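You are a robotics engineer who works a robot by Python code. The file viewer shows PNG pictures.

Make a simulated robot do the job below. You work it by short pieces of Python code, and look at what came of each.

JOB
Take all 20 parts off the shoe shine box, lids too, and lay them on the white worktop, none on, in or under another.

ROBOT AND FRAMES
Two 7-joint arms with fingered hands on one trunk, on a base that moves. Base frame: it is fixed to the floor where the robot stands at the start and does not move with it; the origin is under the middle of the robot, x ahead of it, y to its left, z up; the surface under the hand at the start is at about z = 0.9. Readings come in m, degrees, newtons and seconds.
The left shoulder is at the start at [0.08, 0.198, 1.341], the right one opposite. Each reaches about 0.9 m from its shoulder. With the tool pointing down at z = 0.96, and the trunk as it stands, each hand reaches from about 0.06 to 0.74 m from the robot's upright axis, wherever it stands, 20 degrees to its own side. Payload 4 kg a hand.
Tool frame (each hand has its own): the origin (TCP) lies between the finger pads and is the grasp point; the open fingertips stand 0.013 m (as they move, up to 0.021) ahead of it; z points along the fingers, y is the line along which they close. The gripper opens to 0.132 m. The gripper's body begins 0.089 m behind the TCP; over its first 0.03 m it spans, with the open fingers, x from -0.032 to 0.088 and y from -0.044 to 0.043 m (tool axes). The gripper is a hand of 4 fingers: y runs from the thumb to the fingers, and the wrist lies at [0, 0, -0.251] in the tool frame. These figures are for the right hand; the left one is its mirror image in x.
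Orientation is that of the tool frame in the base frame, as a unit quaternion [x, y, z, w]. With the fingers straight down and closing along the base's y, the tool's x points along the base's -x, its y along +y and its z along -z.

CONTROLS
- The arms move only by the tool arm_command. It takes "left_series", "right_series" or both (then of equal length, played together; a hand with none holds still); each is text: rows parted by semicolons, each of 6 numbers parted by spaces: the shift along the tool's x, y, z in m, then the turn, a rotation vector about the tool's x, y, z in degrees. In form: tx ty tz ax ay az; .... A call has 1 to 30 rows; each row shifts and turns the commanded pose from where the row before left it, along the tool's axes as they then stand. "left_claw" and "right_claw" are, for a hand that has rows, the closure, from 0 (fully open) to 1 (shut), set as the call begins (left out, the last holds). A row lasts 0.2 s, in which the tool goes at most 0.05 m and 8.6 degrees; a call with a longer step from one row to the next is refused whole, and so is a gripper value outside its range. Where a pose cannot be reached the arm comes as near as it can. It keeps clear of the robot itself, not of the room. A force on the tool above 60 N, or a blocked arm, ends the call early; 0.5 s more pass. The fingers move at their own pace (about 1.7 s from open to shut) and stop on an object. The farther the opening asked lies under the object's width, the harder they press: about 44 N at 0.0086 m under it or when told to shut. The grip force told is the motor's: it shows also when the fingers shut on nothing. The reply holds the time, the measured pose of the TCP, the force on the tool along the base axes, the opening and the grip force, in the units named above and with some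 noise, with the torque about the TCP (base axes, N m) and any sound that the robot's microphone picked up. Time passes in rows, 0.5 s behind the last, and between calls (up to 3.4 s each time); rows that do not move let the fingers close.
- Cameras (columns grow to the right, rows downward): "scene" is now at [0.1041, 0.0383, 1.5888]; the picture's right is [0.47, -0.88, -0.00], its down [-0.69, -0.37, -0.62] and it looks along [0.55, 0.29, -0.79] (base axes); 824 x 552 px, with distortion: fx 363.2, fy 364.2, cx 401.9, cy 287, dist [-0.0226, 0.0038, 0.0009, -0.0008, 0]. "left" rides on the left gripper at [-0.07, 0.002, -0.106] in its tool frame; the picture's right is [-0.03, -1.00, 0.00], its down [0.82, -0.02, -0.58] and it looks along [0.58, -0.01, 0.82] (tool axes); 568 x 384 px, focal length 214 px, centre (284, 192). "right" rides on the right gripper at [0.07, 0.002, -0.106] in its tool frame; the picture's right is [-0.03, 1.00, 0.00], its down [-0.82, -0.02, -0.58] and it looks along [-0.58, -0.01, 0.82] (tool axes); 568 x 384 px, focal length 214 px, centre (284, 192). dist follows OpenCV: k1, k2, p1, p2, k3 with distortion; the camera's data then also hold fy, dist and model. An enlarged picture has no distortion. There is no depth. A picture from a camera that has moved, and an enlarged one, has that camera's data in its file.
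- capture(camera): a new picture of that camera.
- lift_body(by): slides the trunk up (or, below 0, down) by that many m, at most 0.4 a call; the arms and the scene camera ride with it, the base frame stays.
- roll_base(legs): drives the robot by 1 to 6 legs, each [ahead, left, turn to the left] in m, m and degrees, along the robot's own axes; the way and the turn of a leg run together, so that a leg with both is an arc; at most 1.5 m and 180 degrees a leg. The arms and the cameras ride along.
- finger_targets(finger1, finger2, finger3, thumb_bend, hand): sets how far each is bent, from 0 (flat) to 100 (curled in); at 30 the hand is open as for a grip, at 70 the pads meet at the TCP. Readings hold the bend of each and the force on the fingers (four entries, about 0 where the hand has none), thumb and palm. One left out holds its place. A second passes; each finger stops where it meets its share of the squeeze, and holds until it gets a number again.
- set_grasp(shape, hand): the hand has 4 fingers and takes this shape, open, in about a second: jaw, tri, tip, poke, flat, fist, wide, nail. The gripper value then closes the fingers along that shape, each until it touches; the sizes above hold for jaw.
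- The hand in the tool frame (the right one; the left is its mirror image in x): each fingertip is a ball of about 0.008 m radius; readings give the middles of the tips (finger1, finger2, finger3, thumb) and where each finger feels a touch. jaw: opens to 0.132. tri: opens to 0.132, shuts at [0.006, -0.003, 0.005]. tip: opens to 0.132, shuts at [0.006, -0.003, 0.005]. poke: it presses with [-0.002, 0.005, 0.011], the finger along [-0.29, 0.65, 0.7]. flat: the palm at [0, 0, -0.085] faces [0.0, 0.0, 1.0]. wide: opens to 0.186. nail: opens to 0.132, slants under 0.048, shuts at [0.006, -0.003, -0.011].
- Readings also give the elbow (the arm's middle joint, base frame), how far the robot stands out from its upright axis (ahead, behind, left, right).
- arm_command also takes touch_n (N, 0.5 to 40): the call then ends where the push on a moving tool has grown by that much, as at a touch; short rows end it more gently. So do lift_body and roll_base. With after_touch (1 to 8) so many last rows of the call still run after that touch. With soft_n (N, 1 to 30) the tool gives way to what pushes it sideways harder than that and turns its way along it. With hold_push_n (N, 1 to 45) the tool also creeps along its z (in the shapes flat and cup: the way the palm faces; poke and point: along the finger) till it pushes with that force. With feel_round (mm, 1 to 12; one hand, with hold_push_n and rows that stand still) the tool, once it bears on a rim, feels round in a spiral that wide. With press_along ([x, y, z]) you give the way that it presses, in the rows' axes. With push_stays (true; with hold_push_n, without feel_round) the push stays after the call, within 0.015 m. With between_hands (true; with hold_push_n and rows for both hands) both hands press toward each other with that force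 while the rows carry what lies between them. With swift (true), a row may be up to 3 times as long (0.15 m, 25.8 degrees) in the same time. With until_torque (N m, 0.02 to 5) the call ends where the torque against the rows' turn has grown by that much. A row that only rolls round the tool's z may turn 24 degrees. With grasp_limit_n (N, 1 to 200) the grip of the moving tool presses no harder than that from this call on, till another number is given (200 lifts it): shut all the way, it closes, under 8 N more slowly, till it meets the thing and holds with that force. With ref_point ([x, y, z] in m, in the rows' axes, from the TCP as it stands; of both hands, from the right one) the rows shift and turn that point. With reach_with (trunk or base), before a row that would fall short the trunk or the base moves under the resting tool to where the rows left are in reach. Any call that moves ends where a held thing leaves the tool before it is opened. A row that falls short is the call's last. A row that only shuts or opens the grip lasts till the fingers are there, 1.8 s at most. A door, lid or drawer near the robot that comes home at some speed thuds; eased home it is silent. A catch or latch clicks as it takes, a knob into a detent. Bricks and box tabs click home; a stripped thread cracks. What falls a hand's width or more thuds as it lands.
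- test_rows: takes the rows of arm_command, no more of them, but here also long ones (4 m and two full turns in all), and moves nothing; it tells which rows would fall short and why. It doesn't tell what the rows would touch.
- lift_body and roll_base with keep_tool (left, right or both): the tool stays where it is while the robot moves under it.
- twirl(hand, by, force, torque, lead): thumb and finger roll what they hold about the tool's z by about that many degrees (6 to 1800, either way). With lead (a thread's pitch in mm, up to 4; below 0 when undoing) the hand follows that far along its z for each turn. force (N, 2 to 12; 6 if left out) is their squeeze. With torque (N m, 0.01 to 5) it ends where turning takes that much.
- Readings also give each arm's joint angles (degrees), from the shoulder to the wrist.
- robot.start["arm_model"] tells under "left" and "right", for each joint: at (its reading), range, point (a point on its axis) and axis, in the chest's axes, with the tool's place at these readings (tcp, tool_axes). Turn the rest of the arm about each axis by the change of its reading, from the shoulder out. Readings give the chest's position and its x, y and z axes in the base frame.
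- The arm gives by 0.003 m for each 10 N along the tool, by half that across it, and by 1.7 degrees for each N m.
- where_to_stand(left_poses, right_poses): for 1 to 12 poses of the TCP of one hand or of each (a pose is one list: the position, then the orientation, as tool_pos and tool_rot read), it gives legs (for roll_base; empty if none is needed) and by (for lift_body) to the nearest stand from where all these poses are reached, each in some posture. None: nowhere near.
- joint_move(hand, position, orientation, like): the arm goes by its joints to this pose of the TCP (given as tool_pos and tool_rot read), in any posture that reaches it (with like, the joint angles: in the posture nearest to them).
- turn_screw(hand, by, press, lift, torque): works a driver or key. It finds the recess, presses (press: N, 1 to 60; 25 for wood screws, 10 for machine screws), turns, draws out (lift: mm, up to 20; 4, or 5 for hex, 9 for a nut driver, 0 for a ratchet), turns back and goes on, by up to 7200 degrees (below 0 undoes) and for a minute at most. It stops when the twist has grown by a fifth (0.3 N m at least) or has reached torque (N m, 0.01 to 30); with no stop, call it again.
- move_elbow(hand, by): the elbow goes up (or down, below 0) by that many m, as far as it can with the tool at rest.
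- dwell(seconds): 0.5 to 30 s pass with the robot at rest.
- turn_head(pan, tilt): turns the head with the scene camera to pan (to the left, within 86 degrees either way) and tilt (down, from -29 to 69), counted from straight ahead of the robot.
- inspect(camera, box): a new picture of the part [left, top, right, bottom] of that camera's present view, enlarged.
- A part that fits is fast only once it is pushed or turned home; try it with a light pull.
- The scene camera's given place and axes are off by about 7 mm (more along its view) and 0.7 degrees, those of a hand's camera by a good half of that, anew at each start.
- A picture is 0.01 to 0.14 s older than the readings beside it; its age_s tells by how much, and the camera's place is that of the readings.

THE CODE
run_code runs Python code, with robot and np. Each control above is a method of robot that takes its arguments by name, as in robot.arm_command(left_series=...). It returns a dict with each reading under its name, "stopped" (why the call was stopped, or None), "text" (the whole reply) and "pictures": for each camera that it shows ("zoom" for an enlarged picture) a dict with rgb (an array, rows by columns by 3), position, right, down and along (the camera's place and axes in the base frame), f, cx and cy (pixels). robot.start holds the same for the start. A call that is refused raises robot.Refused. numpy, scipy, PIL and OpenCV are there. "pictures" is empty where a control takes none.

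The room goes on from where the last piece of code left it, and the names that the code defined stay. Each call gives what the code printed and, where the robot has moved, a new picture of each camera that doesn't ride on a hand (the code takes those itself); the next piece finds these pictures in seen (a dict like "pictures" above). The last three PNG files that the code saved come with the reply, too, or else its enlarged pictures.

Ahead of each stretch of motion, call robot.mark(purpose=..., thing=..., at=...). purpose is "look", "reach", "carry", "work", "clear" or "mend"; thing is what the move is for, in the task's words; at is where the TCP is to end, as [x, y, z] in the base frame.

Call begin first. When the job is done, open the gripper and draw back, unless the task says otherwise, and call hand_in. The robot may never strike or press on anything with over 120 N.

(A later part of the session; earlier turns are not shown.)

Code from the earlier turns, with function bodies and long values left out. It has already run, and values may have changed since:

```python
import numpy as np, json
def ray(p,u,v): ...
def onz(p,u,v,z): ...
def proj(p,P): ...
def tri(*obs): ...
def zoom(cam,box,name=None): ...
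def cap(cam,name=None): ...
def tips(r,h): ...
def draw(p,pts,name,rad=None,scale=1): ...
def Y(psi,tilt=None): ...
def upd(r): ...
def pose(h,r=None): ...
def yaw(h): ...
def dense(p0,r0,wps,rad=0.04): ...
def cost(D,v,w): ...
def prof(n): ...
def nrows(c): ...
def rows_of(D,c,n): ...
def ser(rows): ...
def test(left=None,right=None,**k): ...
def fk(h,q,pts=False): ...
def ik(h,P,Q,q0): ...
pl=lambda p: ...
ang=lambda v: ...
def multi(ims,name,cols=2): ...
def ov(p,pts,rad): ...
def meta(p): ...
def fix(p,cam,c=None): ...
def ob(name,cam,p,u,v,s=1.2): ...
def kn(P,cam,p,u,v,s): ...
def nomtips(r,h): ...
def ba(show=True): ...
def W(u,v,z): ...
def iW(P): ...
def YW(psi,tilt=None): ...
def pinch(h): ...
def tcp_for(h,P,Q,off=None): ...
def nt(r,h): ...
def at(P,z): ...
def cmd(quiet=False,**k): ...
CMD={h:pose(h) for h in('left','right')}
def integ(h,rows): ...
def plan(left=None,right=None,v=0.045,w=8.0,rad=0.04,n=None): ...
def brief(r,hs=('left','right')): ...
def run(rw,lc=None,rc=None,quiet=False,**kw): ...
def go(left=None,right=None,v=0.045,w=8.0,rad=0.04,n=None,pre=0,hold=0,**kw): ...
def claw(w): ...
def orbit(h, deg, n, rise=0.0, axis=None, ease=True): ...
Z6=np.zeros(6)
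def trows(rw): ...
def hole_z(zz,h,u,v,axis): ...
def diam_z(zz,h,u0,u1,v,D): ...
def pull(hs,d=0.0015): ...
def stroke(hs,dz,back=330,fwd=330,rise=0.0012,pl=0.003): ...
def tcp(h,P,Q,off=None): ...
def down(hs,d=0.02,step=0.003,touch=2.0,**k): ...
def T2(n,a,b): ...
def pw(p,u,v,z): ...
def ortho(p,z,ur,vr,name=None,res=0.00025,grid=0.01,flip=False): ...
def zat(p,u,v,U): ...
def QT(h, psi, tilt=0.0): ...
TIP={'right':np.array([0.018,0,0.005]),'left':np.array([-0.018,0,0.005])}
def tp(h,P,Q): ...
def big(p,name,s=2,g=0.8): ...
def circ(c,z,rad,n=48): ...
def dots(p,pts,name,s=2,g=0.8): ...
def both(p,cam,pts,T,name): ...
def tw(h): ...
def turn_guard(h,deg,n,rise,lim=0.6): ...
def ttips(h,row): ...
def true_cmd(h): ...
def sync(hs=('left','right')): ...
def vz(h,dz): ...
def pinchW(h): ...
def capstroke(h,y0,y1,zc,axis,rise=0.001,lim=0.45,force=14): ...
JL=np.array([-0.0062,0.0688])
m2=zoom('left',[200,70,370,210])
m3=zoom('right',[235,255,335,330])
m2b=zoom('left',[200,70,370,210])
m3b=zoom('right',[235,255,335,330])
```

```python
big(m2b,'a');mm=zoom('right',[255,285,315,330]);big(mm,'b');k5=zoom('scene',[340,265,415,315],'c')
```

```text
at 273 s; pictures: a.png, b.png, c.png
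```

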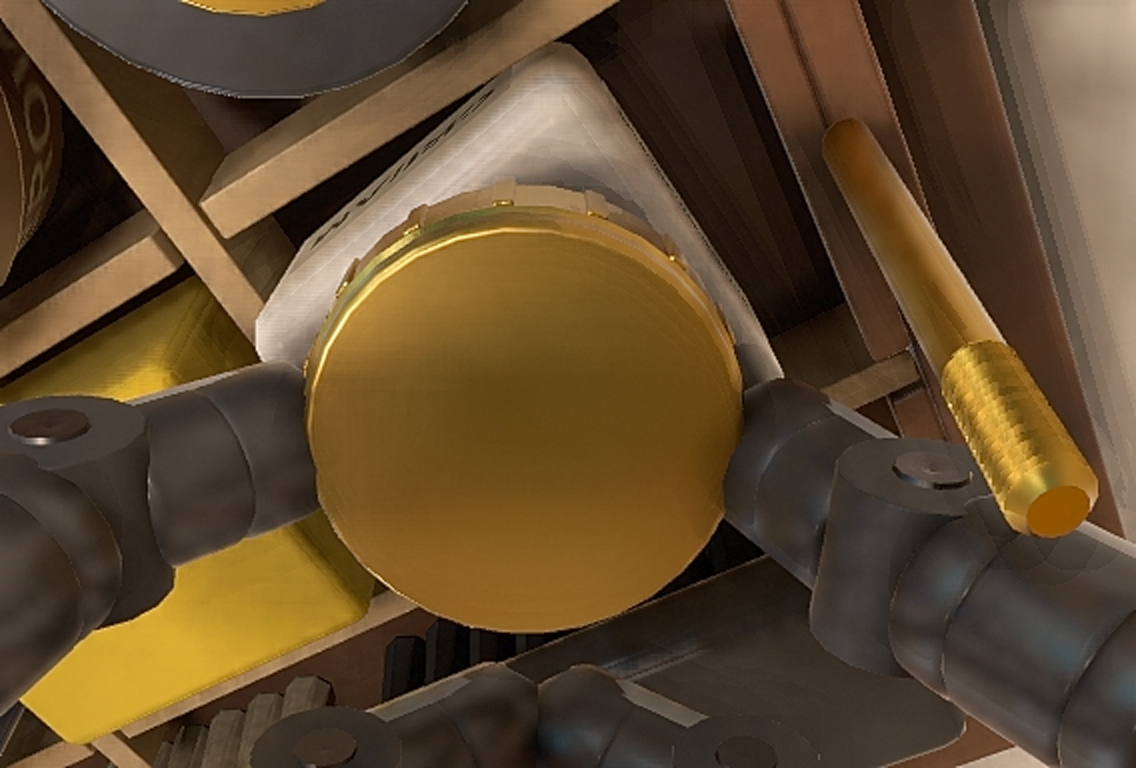

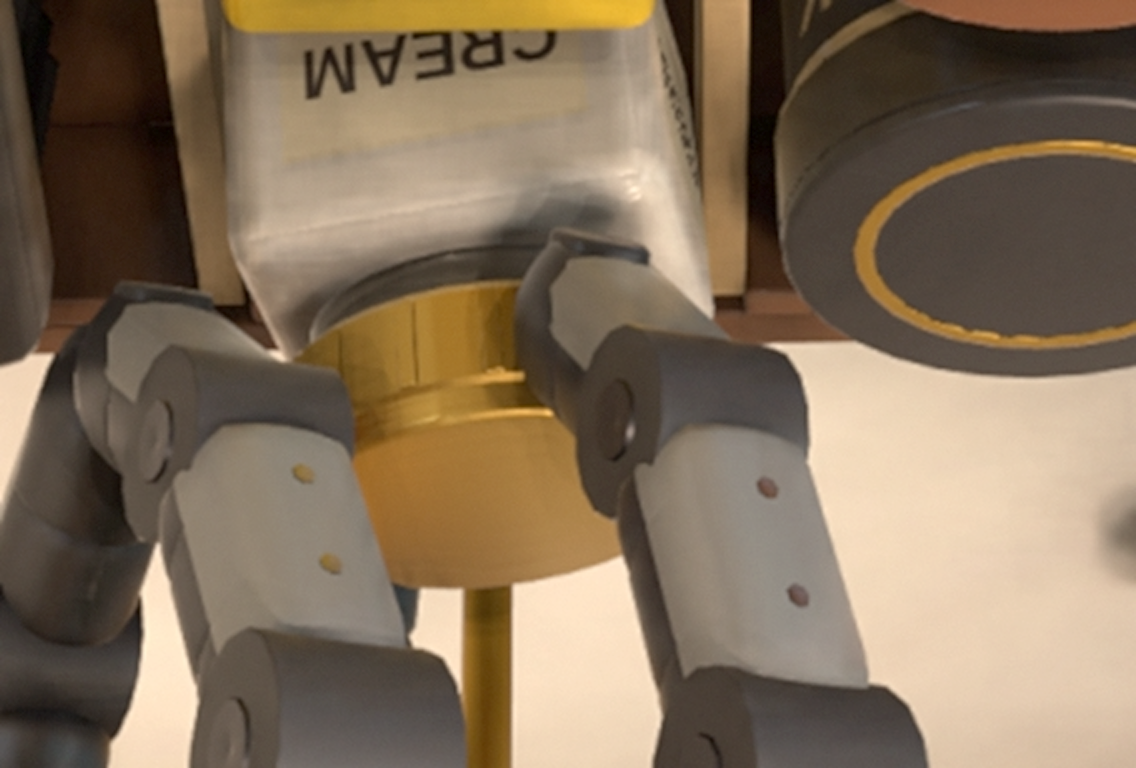

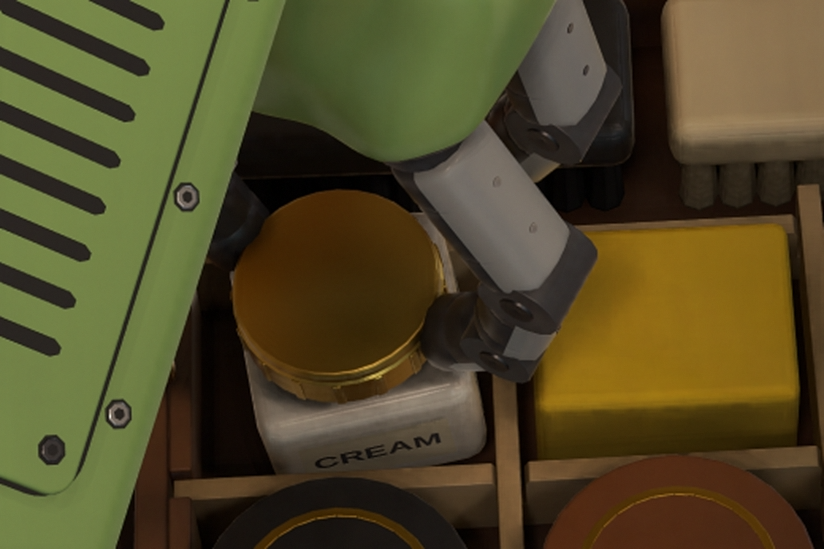

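```python
r=run({'left':[vz('left',0.003)]*2+[Z6,Z6]})
m2b=zoom('left',[200,70,370,210]);m3b=zoom('right',[235,255,335,330]);multi([m2b['rgb'],m3b['rgb']],'a')
```

```text
t 274.2 stopped: None
  left W [0.0088 0.06   0.9824] err [-0.9 -1.4  2.5] yawW 153.8 z [ 0.091 -0.05  -0.995] F [-0.1, 0.3, -0.4] M [0.04, -0.05, -0.03] 
     w 0.0242 gf 13.8 ff [12.1, 0.0, 0.1, 0.0, 12.4, 0.0] j [-15.7, 1.9, 46.4, 58.3, 137.1, 125.7, 35.2]
  * left_mean force [0.28, 0.04, -0.91]
  * left_touch [[-0.0189, 0.0225, 0.0031], None, None, [-0.0185, -0.0187, 0.0031]]
  * right_mean force [0.36, 0.18, -0.02]
at 274 s; pictures: scene, a.png
```

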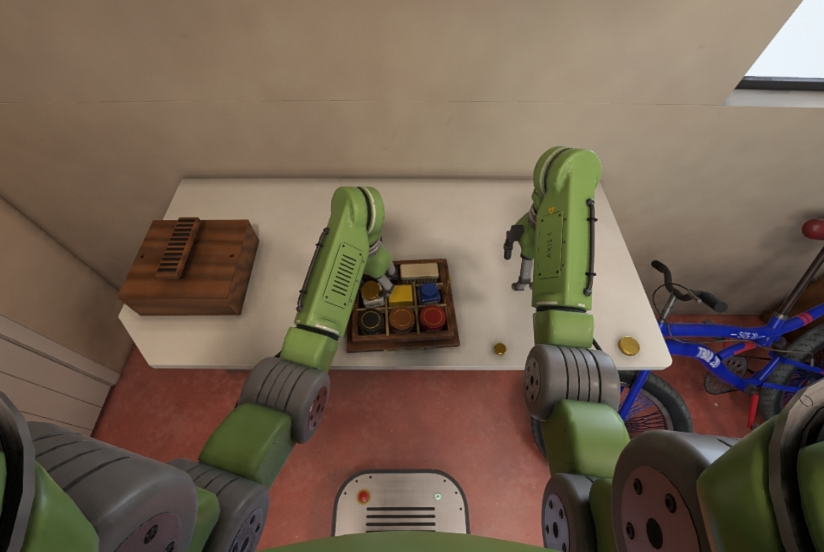

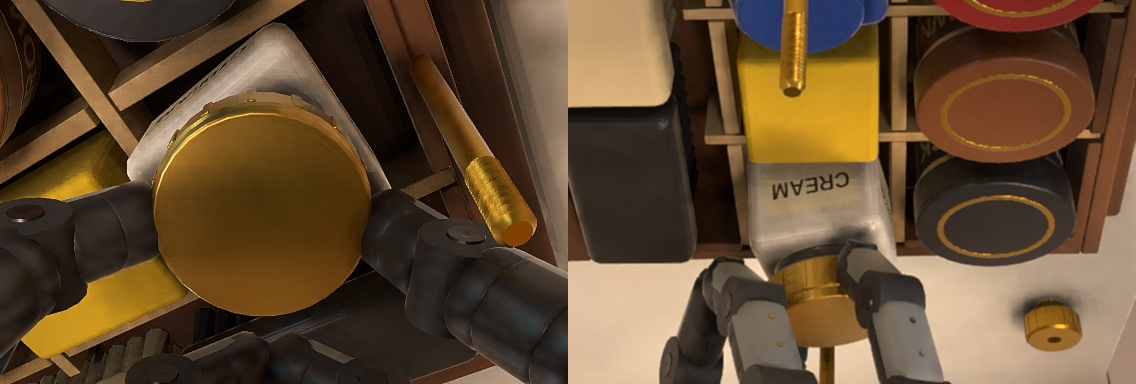

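```python
r=run({'left':[vz('left',-0.004),vz('left',-0.004),vz('left',-0.003)]},quiet=True);print(r['left_contact_force'])
r=capstroke('left',46,154,0.9642,axis=JL+[0.0005,0],rise=0.001)
m2=zoom('left',[200,70,370,210]);m3=zoom('right',[235,255,335,330])
if not r['stopped']: r=run({'left':[vz('left',0.004)]*2+[Z6,Z6]})
m2b=zoom('left',[200,70,370,210]);m3b=zoom('right',[235,255,335,330]);multi([m2['rgb'],m3['rgb'],m2b['rgb'],m3b['rgb']],'a')
```

```text
[1.1, -0.1, 0.7]
back [-0.5, -0.2, 0.0] [-0.0058  0.0669  0.9613]
t 284.1 stopped: None
  left W [0.0085 0.0594 0.9736] err [-1.1 -2.   2.1] yawW 153.8 z [ 0.09  -0.048 -0.995] F [-0.2, -0.7, 0.8] M [0.01, 0.02, -0.01] 
     w 0.025 gf 13.8 ff [11.4, 0.0, 0.1, 0.0, 11.9, 0.0] j [-15.9, 2.3, 44.4, 59.0, 137.8, 124.4, 36.0]
  * left_touch [[-0.0176, 0.02, 0.0063], None, None, [-0.0172, -0.0227, 0.0045]]
[array([-0.0155,  0.0489,  0.9656]), None, None, array([0.0035, 0.0871, 0.9673])] [-0.0071  0.0671  0.9668]
t 284.9 stopped: None
  left W [0.0097 0.0609 0.981 ] err [-0.2 -0.3  1.5] yawW 154.2 z [ 0.088 -0.045 -0.995] F [0.6, 0.2, -0.4] M [0.0, -0.01, -0.03] 
     w 0.025 gf 13.7 ff [11.7, 0.1, 0.0, 0.0, 11.5, 0.0] j [-15.7, 2.2, 45.5, 59.1, 136.7, 126.0, 35.2]
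  * left_mean force [-0.23, 0.18, -0.03]
  * left_touch [[-0.0174, 0.0201, 0.0047], None, None, [-0.0171, -0.0223, 0.0045]]
  * right_mean force [0.34, 0.03, -0.35]
at 285 s; pictures: scene, a.png
```

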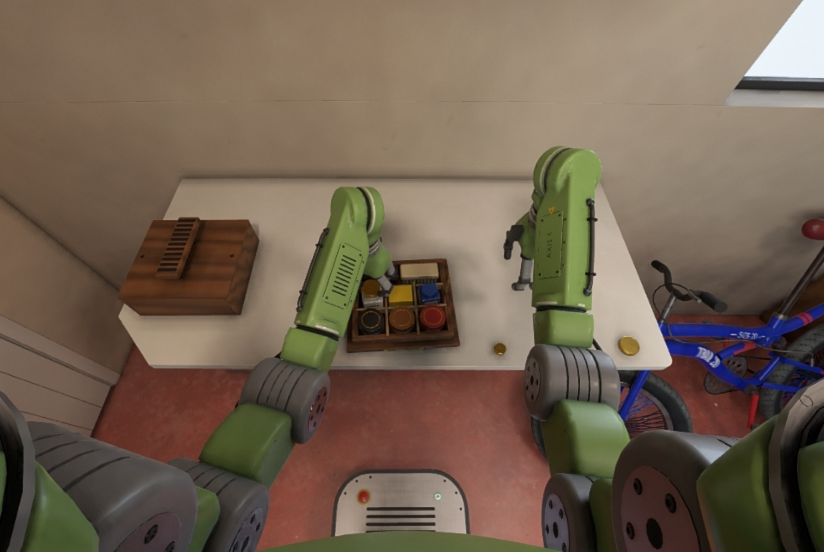

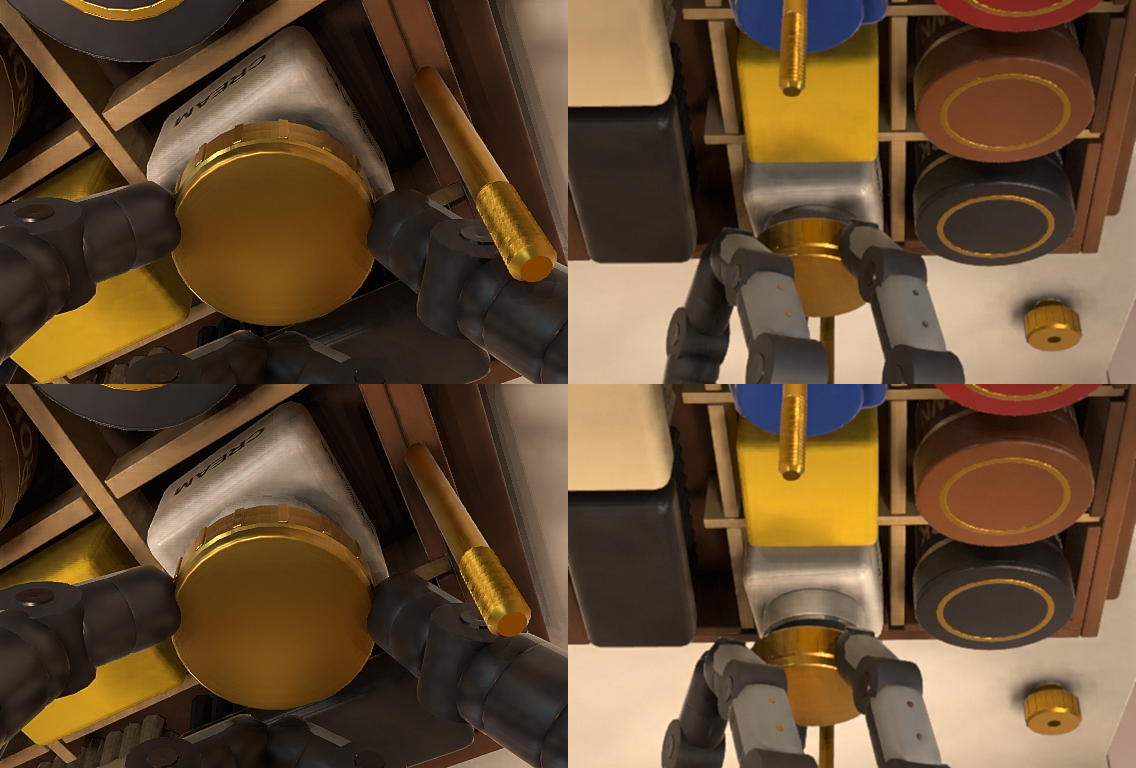

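```python
k0=zoom('scene',[385,265,470,340]);k0f=fix(k0,'scene')
A=ortho(k0f,0.9595,(-0.06,0.06),(-0.13,-0.01),res=0.00022)
mA=zoom('right',[215,200,345,300]);B=ortho(fix(mA,'right'),0.962,(-0.06,0.06),(-0.13,-0.01),res=0.00022)
multi([A,B],'a')
```

```text
at 285 s; pictures: a.png
```

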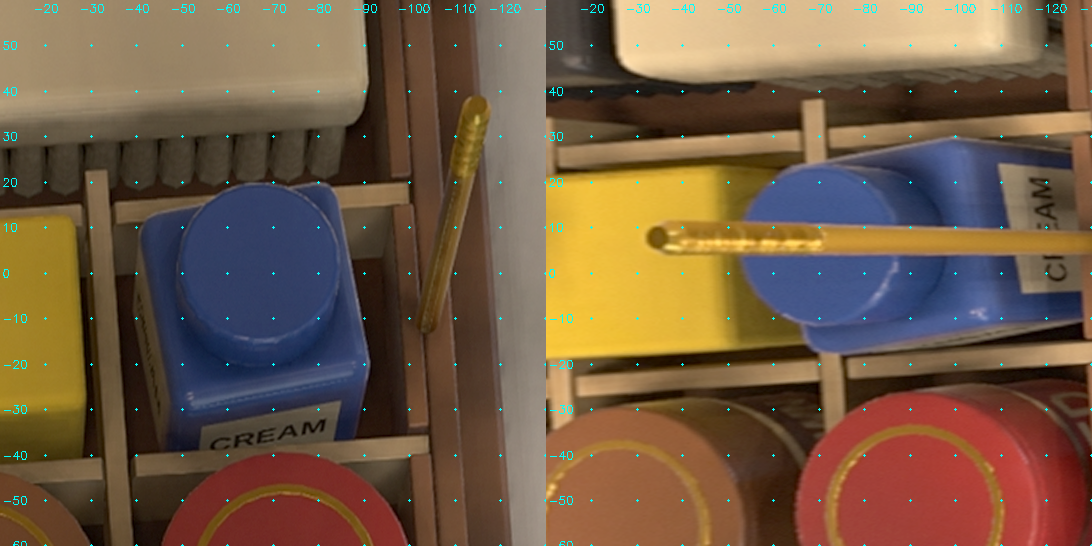

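```python
sync()
JR=np.array([0.004,-0.0675])
c=iW(CMD['left'][0]+CMD['left'][1].apply(TIP['left']))
PL=[tp('left',W(c[0],c[1]-0.002,1.045),QT('left',150,6))+(0.02,),tp('left',W(-0.06,0.22,1.045),QT('left',165,3))+(0.08,),tp('left',W(-0.112,0.46,1.0),QT('left',180,0))+(0.06,),tp('left',W(-0.112,0.47,0.921),QT('left',180,0))]
Qr=QT('right',102,6)
PR=[tp('right',W(0.003,-0.17,1.05),QT('right',98,3)),tp('right',W(*JR,1.045),Qr)+(0.03,),tp('right',W(*JR,0.9585),Qr)]
rw,n=plan(PL,None,v=0.04);rr,m=plan(None,PR,v=0.03);rw['right']=[Z6]*(n+1-m)+rr['right'];trows(rw);print(n,m)
robot.mark(purpose='carry',thing='cap of the white jar',at=list(PL[-1][0]))
r=run(rw,rc=claw(0.048))
print(pinchW('left'),pinchW('right'))
m2=zoom('right',[200,70,370,210]);m3=zoom('left',[200,50,370,210])
both(m2,'right',circ(JR,0.961,0.0175),tips(r,'right'),'a');big(m3,'b')
```

```text
Traceback (most recent call last):
  File "code76", line 8, in <module>
    rw,n=plan(PL,None,v=0.04);rr,m=plan(None,PR,v=0.03);rw['right']=[Z6]*(n+1-m)+rr['right'];trows(rw);print(n,m)
                                                                                             ~~~~~^^^^
  File "code23", line 2, in trows
    def trows(rw): print(robot.test_rows(**{h+'_series':ser(x[:30]) for h,x in rw.items()})['text'].split('\n')[0])
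                         ~~~~~~~~~~~~~~~^^^^^^^^^^^^^^^^^^^^^^^^^^^^^^^^^^^^^^^^^^^^^^^^^^^
Refused: give rows for one hand, or as many for the one as for the other
at 285 s; pictures: scene
```

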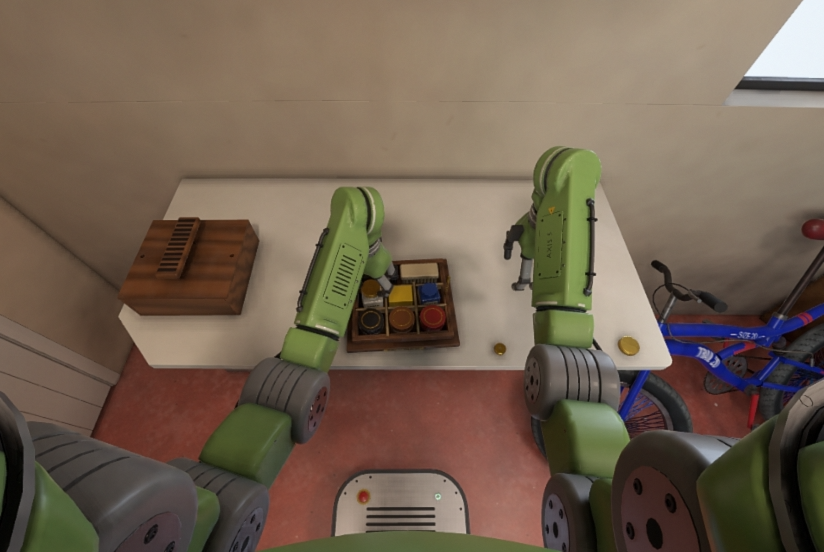

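```python
def trows(rw):
    n=max(len(x) for x in rw.values());rw={h:list(x)+[Z6]*(n-len(x)) for h,x in rw.items()}
    t=robot.test_rows(**{h+'_series':ser(x[:30]) for h,x in rw.items()})['text'].split('\n')[0];print(n,t);return t.startswith('every row')
if trows(rw):
    robot.mark(purpose='carry',thing='cap of the white jar',at=list(PL[-1][0]))
    r=run(rw,rc=claw(0.048))
    print(pinchW('left'),pinchW('right'))
    m2=zoom('right',[200,70,370,210]);m3=zoom('left',[200,50,370,210])
    both(m2,'right',circ(JR,0.961,0.0175),tips(r,'right'),'a');big(m3,'b')
```

```text
17 every row is in reach
t 289.5 stopped: None
  left W [-0.0939  0.4681  0.926 ] err [ 0.4 -1.9  0. ] yawW -180.1 z [-0.    -0.002 -1.   ] F [-0.8, -0.2, -0.2] M [0.0, 0.02, -0.03] 
     w 0.025 gf 14.2 ff [11.3, 0.0, 0.0, 0.0, 11.2, 0.0] j [36.8, 0.4, 45.7, 52.6, 137.8, 122.4, 10.4]
  right W [ 0.0003 -0.0501  0.9662] err [-0.1  0.4  0.8] yawW 102.1 z [-0.025  0.098 -0.995] F [-0.7, -0.6, -0.1] M [-0.01, -0.01, -0.01] 
     w 0.0486 gf 0.0 ff [0.0, 0.0, 0.0, 0.0, 0.0, 0.0] j [-14.8, 8.3, 38.1, 59.0, 137.2, 132.9, -44.1]
  * left_touch [[-0.0178, 0.0195, 0.0049], None, None, [-0.0172, -0.0224, 0.005]]
[-0.1119  0.4681  0.921 ] [ 0.0039 -0.0671  0.9594]
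at 289 s; pictures: scene, a.png, b.png
```

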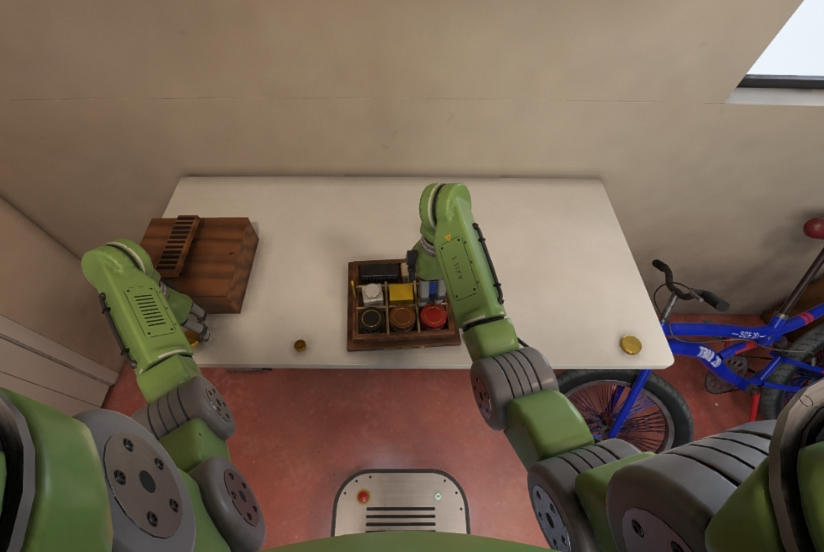

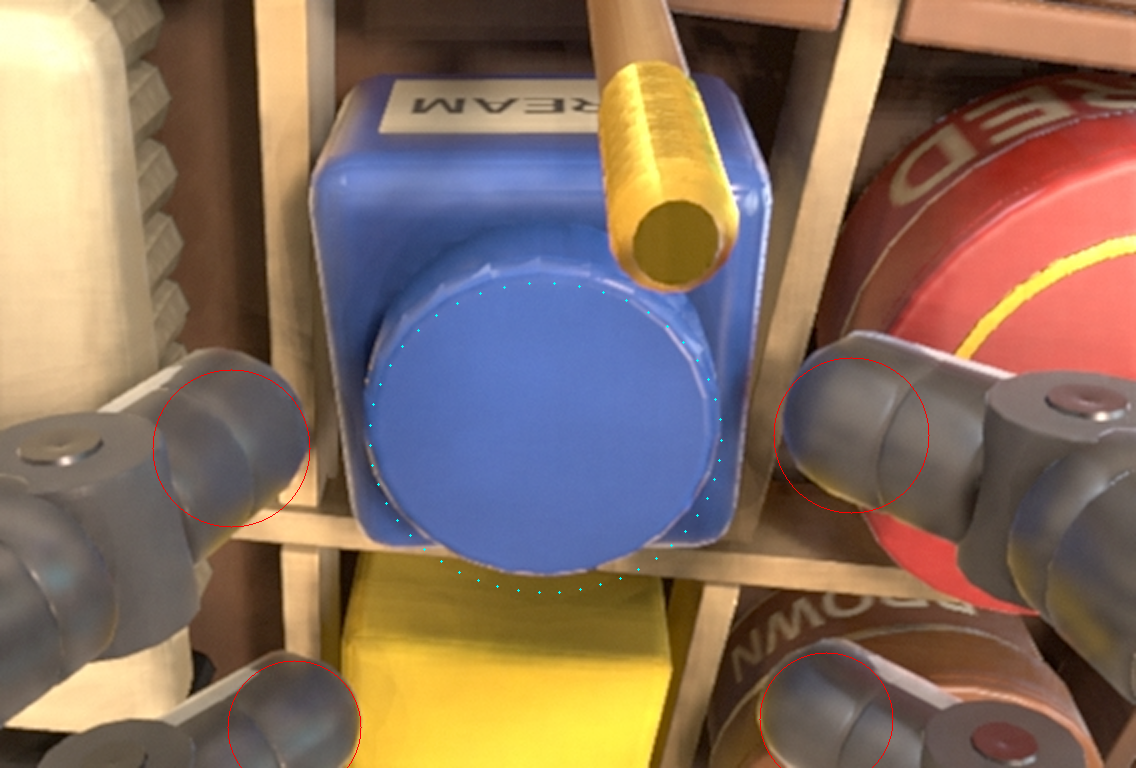

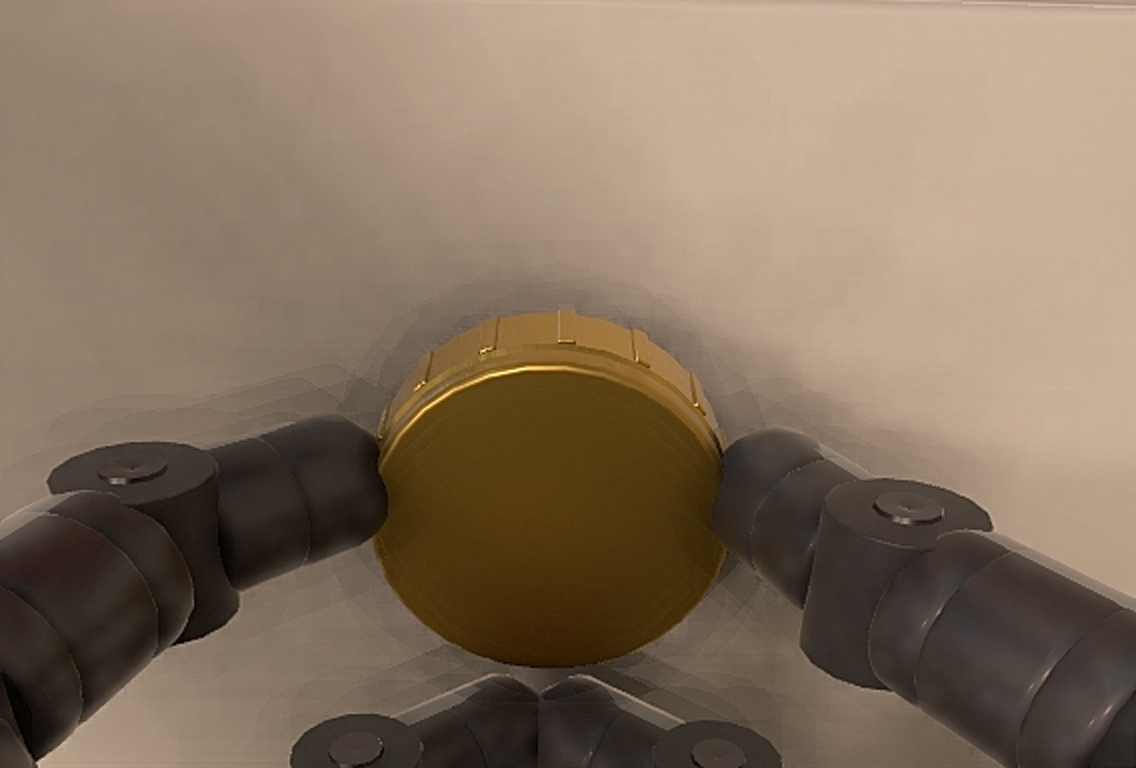

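```python
r=down(['left'],0.018,touch=2.5,quiet=True);print(pinchW('left'))
robot.mark(purpose='reach',thing='blue cream jar',at=list(tp('right',W(*JR,0.957),Qr)[0]))
c=iW(CMD['left'][0])
PL=[(W(c[0],c[1],1.0),YW(180),0.03),(W(-0.06,0.33,1.05),YW(140),0.06),(W(0.0,0.22,1.055),YW(105))]
rw,n=plan(PL,None,v=0.042)
r=run({'left':[Z6,Z6]+rw['left'],'right':[vz('right',-0.0022)]},lc=claw(0.06),rc=1,grasp_limit_n=10)
print(tw('right'),pinchW('right'))
m2=zoom('right',[200,70,370,210]);m3=zoom('left',[225,265,325,335]);multi([m2['rgb'],m3['rgb']],'a')
k0=zoom('scene',[335,265,420,340]);k0f=fix(k0,'scene')
A=ortho(k0f,0.9585,(-0.06,0.06),(0.01,0.13),res=0.00022)
mA=zoom('left',[215,195,345,300]);B=ortho(fix(mA,'left'),0.961,(-0.06,0.06),(0.01,0.13),res=0.00022)
multi([A,B],'b')
```

```text
t 291.2 stopped: stopped in row 6 (left hand): the force on the tool changed by as much as was asked; the commanded pose now lies on the row's line, as far along as the tool got
  left W [-0.0946  0.469   0.9131] err [-0.4 -1.1  5.1] yawW -180.1 z [-0.002 -0.002 -1.   ] F [-0.3, -0.2, 1.6] M [-0.01, -0.01, 0.0] 
     w 0.0251 gf 13.8 ff [11.9, 0.0, 0.0, 0.0, 11.8, 0.0] j [36.8, 1.3, 43.6, 52.2, 139.2, 119.9, 11.8]
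  * left_touch [[-0.0178, 0.0198, 0.0038], None, None, [-0.0174, -0.0206, 0.004]]
  * stopped in row 6 (left hand) the force on the tool changed by as much as was asked; the commanded pose now lies on the row's line, as far along as the tool got
[-0.1126  0.469   0.9081]
t 295.4 stopped: None
  left W [0.001  0.2198 1.0538] err [ 1.   0.  -1.2] yawW 104.7 z [-0.001  0.001 -1.   ] F [-0.1, 0.1, -0.3] M [-0.03, 0.0, 0.01] 
     w 0.0596 gf 0.1 ff [0.1, 0.0, 0.0, 0.0, 0.0, 0.0] j [2.8, -3.9, 73.9, 40.3, 123.7, 143.0, -44.7]
  right W [-0.0001 -0.0507  0.9655] err [-0.4 -0.3  2.3] yawW 101.9 z [-0.026  0.1   -0.995] F [0.1, 0.7, 1.6] M [-0.08, 0.08, -0.03] 
     w 0.0199 gf 9.9 ff [10.0, 0.0, 0.0, 0.0, 8.8, 0.0] j [-14.9, 8.4, 38.0, 58.9, 137.3, 132.8, -43.9]
  * right_touch [[0.0208, 0.0219, 0.0128], None, None, [0.0178, -0.0187, 0.0062]]
[array([-0.0176, -0.0742,  0.9507]), None, None, array([ 0.0217, -0.0636,  0.9574])] [ 0.0035 -0.0678  0.9587]
at 295 s; pictures: scene, a.png, b.png
```

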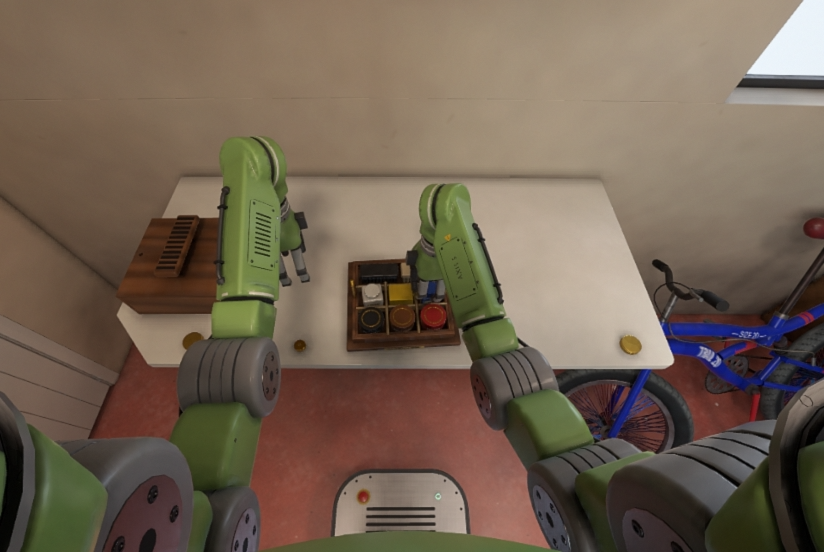

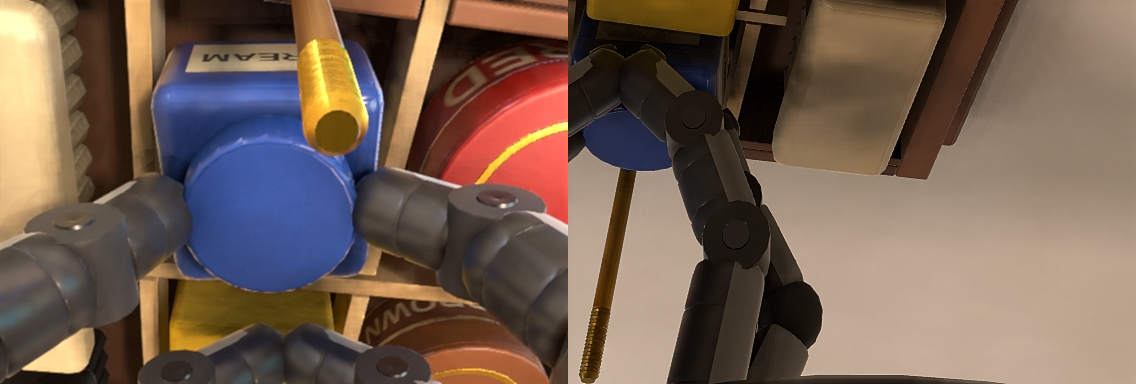

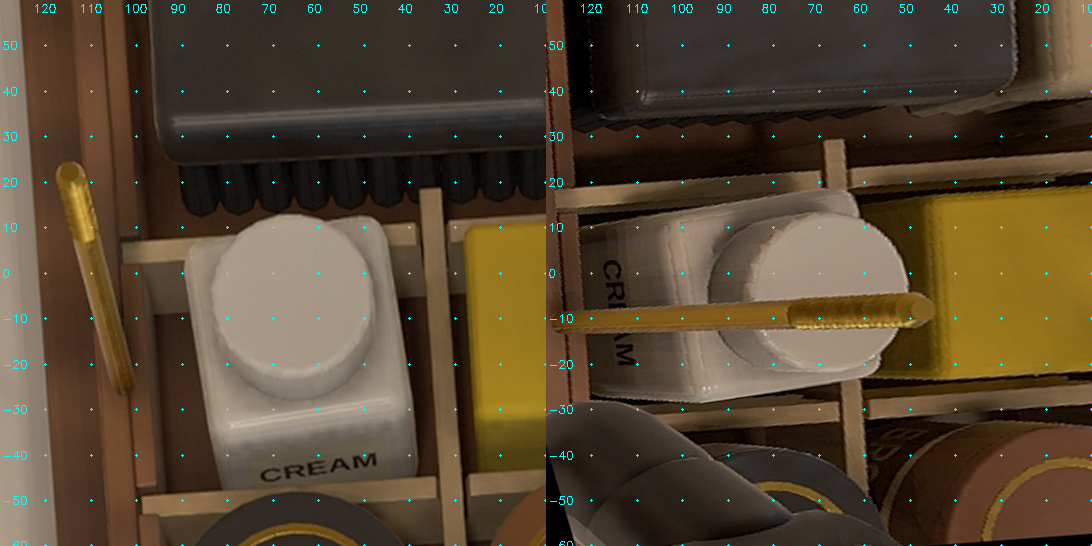

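```python
robot.mark(purpose='carry',thing='blue cream jar',at=list(W(-0.02,-0.53,0.95)))
r=run({'right':[vz('right',0.004),vz('right',0.007),vz('right',0.009),vz('right',0.01),vz('right',0.01)]})
m2=zoom('right',[200,50,370,210]);m3=zoom('left',[170,250,310,345]);multi([m2['rgb'],m3['rgb']],'a')
```

```text
t 297.0 stopped: None
  right W [-0.0006 -0.0492  1.0037] err [-1.1  1.1  0.5] yawW 102.1 z [-0.025  0.101 -0.995] F [-0.7, 0.1, -0.6] M [0.05, 0.04, -0.01] 
     w 0.0196 gf 10.2 ff [8.7, 0.1, 0.0, 0.1, 9.0, 0.0] j [-15.0, 6.9, 44.9, 58.3, 131.4, 141.4, -49.4]
  * right_touch [[0.02, 0.0217, 0.0129], None, None, [0.0186, -0.0195, 0.0064]]
at 297 s; pictures: scene, a.png
```

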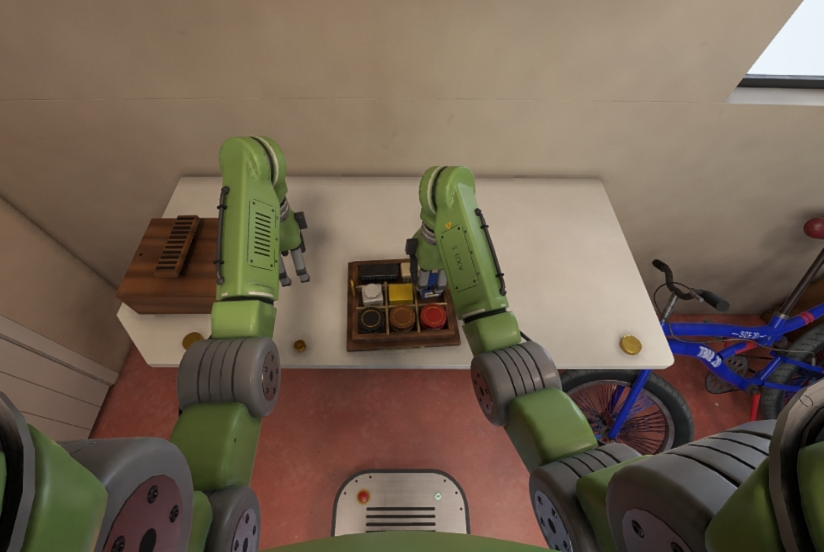

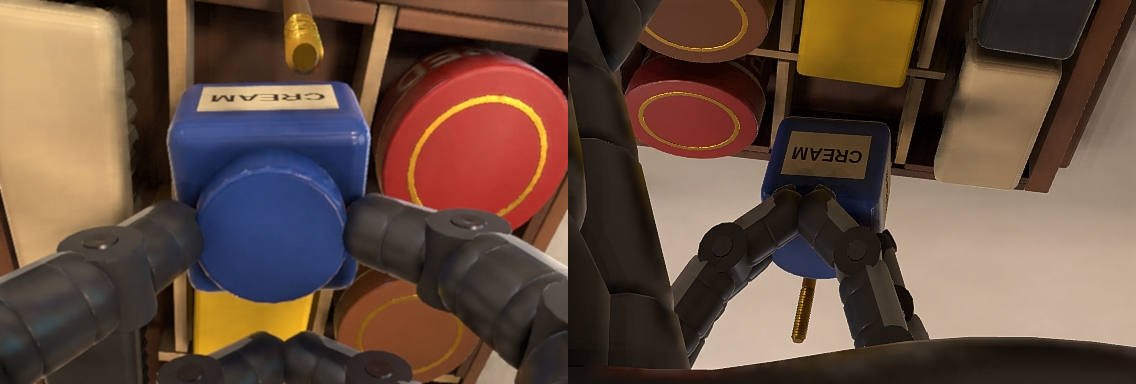

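```python
def cW(h): return iW(CMD[h][0]+CMD[h][1].apply(TIP[h]))
def duo(PL,PR,last,vl=0.04,vr=0.04,rad=0.04,lag=1,pre={}):
    rw={}
    if PL: rw['left']=[Z6]*pre.get('left',0)+plan(PL,None,v=vl,rad=rad)[0]['left']
    if PR: rw['right']=[Z6]*pre.get('right',0)+plan(None,PR,v=vr,rad=rad)[0]['right']
    if last and len(rw)==2:
        o='left' if last=='right' else 'right'
        rw[last]=[Z6]*max(0,len(rw[o])+lag-len(rw[last]))+rw[last]
    return rw
JL=np.array([-0.0048,0.0660]);Ql=QT('left',99,6)
c=cW('right')
PR=[tp('right',W(c[0],c[1]+0.002,1.085),Qr)+(0.02,),tp('right',W(0.0,-0.22,1.085),QT('right',95,6))+(0.08,),tp('right',W(-0.02,-0.53,1.02),QT('right',70,6))+(0.06,),tp('right',W(-0.02,-0.53,0.954),QT('right',70,6))]
PL=[tp('left',W(-0.004,0.15,1.048),QT('left',101,3)),tp('left',W(*JL,1.045),Ql)+(0.03,),tp('left',W(*JL,0.9585),Ql)]
rw=duo(PL,PR,'left',vl=0.03,vr=0.038)
if trows(rw):
    r=run(rw,lc=claw(0.048))
    print(pinchW('left'),pinchW('right'))
    m2=zoom('left',[200,70,370,210]);m3=zoom('right',[200,50,370,210])
    both(m2,'left',circ(JL,0.961,0.0175),tips(r,'left'),'a');big(m3,'b',1)
```

```text
19 every row is in reach
t 301.9 stopped: None
  left W [0.001  0.048  0.9631] err [ 3.2 -0.3 -2.3] yawW 99.3 z [ 0.015 -0.103 -0.995] F [0.5, -0.7, 0.6] M [0.0, 0.01, -0.01] 
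     w 0.0474 gf 0.1 ff [0.0, 0.0, 0.0, 0.0, 0.1, 0.1] j [-15.2, 1.5, 51.7, 48.8, 142.6, 123.6, -18.1]
  right W [-0.0105 -0.513   0.9627] err [3.4 1.3 1.8] yawW 70.2 z [ 0.03   0.099 -0.995] F [-0.2, -0.1, 0.3] M [0.02, 0.02, 0.03] 
     w 0.0196 gf 10.0 ff [8.5, 0.0, 0.1, 0.0, 8.8, 0.0] j [38.2, 28.4, 27.7, 40.6, 143.4, 122.1, -59.2]
  * right_touch [[0.0191, 0.0196, 0.0128], None, None, [0.017, -0.0187, 0.0055]]
[-0.0018  0.0651  0.9563] [-0.0165 -0.5293  0.9559]
at 302 s; pictures: scene, a.png, b.png
```

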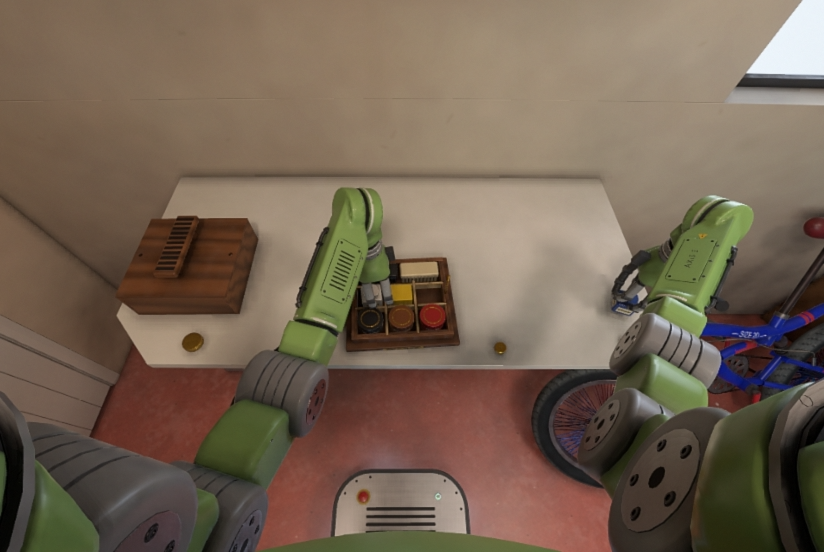

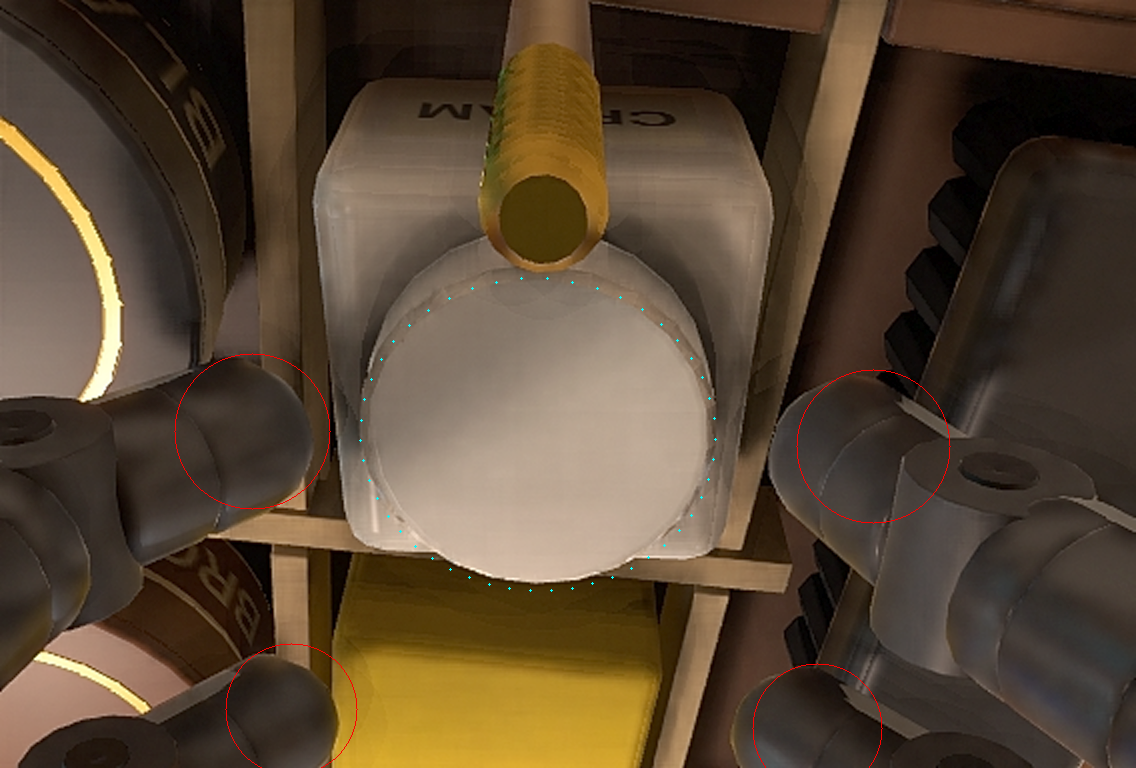

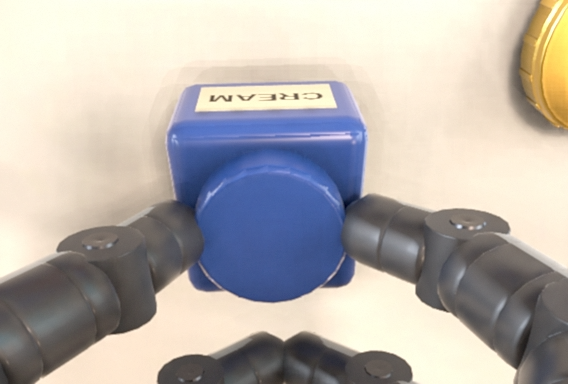

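```python
r=down(['right'],0.02,touch=2.5,quiet=True);print(pinchW('right'),pinchW('left'))
robot.mark(purpose='reach',thing='white cream jar',at=list(CMD['left'][0]))
c=iW(CMD['right'][0])
PR=[(W(c[0],c[1],1.02),CMD['right'][1],0.03),(W(-0.04,-0.36,1.05),YW(85),0.06),(W(-0.05,-0.23,1.04),YW(94))]
rw=duo(None,PR,None,vr=0.042,pre={'right':2});rw['left']=[vz('left',0.9585-pinchW('left')[2])]
r=run(rw,rc=claw(0.066),lc=1,grasp_limit_n=10)
print(tw('left'),pinchW('left'))
m2=zoom('left',[200,70,370,210]);big(m2,'a',1)
k0=zoom('scene',[345,290,465,352]);k0f=fix(k0,'scene')
A=ortho(k0f,0.9455,(-0.12,0.0),(-0.125,0.125),res=0.00022)
mA=zoom('right',[215,195,355,320]);B=ortho(fix(mA,'right'),0.9475,(-0.12,0.0),(-0.125,0.125),res=0.00022)
multi([A,B],'b',1)
```

```text
t 303.6 stopped: stopped in row 6 (right hand): the force on the tool changed by as much as was asked; the commanded pose now lies on the row's line, as far along as the tool got
  right W [-0.0136 -0.5129  0.9514] err [ 0.4  0.9 10.5] yawW 70.2 z [ 0.03   0.099 -0.995] F [-0.6, 0.4, -0.2] M [0.0, 0.0, -0.01] 
     w 0.0197 gf 9.8 ff [8.9, 0.0, 0.0, 0.0, 9.1, 0.0] j [38.3, 28.3, 26.3, 40.7, 144.6, 120.0, -58.3]
  * right_touch [[0.018, 0.0198, 0.013], None, None, [0.0174, -0.0193, 0.0063]]
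  * stopped in row 6 (right hand) the force on the tool changed by as much as was asked; the commanded pose now lies on the row's line, as far along as the tool got
[-0.0195 -0.5292  0.9446] [-0.0014  0.0654  0.9558]
t 306.9 stopped: None
  right W [-0.0494 -0.2303  1.041 ] err [ 0.7 -0.2  1. ] yawW 93.9 z [ 0.003 -0.003 -1.   ] F [-0.4, -0.3, 0.2] M [-0.02, -0.02, 0.03] 
     w 0.0662 gf 0.0 ff [0.0, 0.1, 0.0, 0.0, 0.0, 0.1] j [4.4, -16.8, 71.3, 59.6, 117.2, 151.0, -70.4]
  left W [-0.0005  0.0484  0.966 ] err [ 1.6 -0.2 -2.1] yawW 99.3 z [ 0.014 -0.105 -0.994] F [-0.1, 0.9, -0.1] M [0.0, 0.04, -0.02] 
     w 0.0171 gf 9.5 ff [9.6, 0.0, 0.0, 0.1, 9.4, 0.0] j [-15.2, 2.4, 49.8, 50.2, 142.2, 124.3, -18.5]
  * left_touch [[-0.0206, 0.0229, 0.0118], None, None, [-0.0184, -0.0151, 0.0066]]
[array([-0.0263,  0.0636,  0.9522]), None, None, array([0.0115, 0.0682, 0.9574])] [-0.0033  0.0655  0.9591]
at 307 s; pictures: scene, a.png, b.png
```

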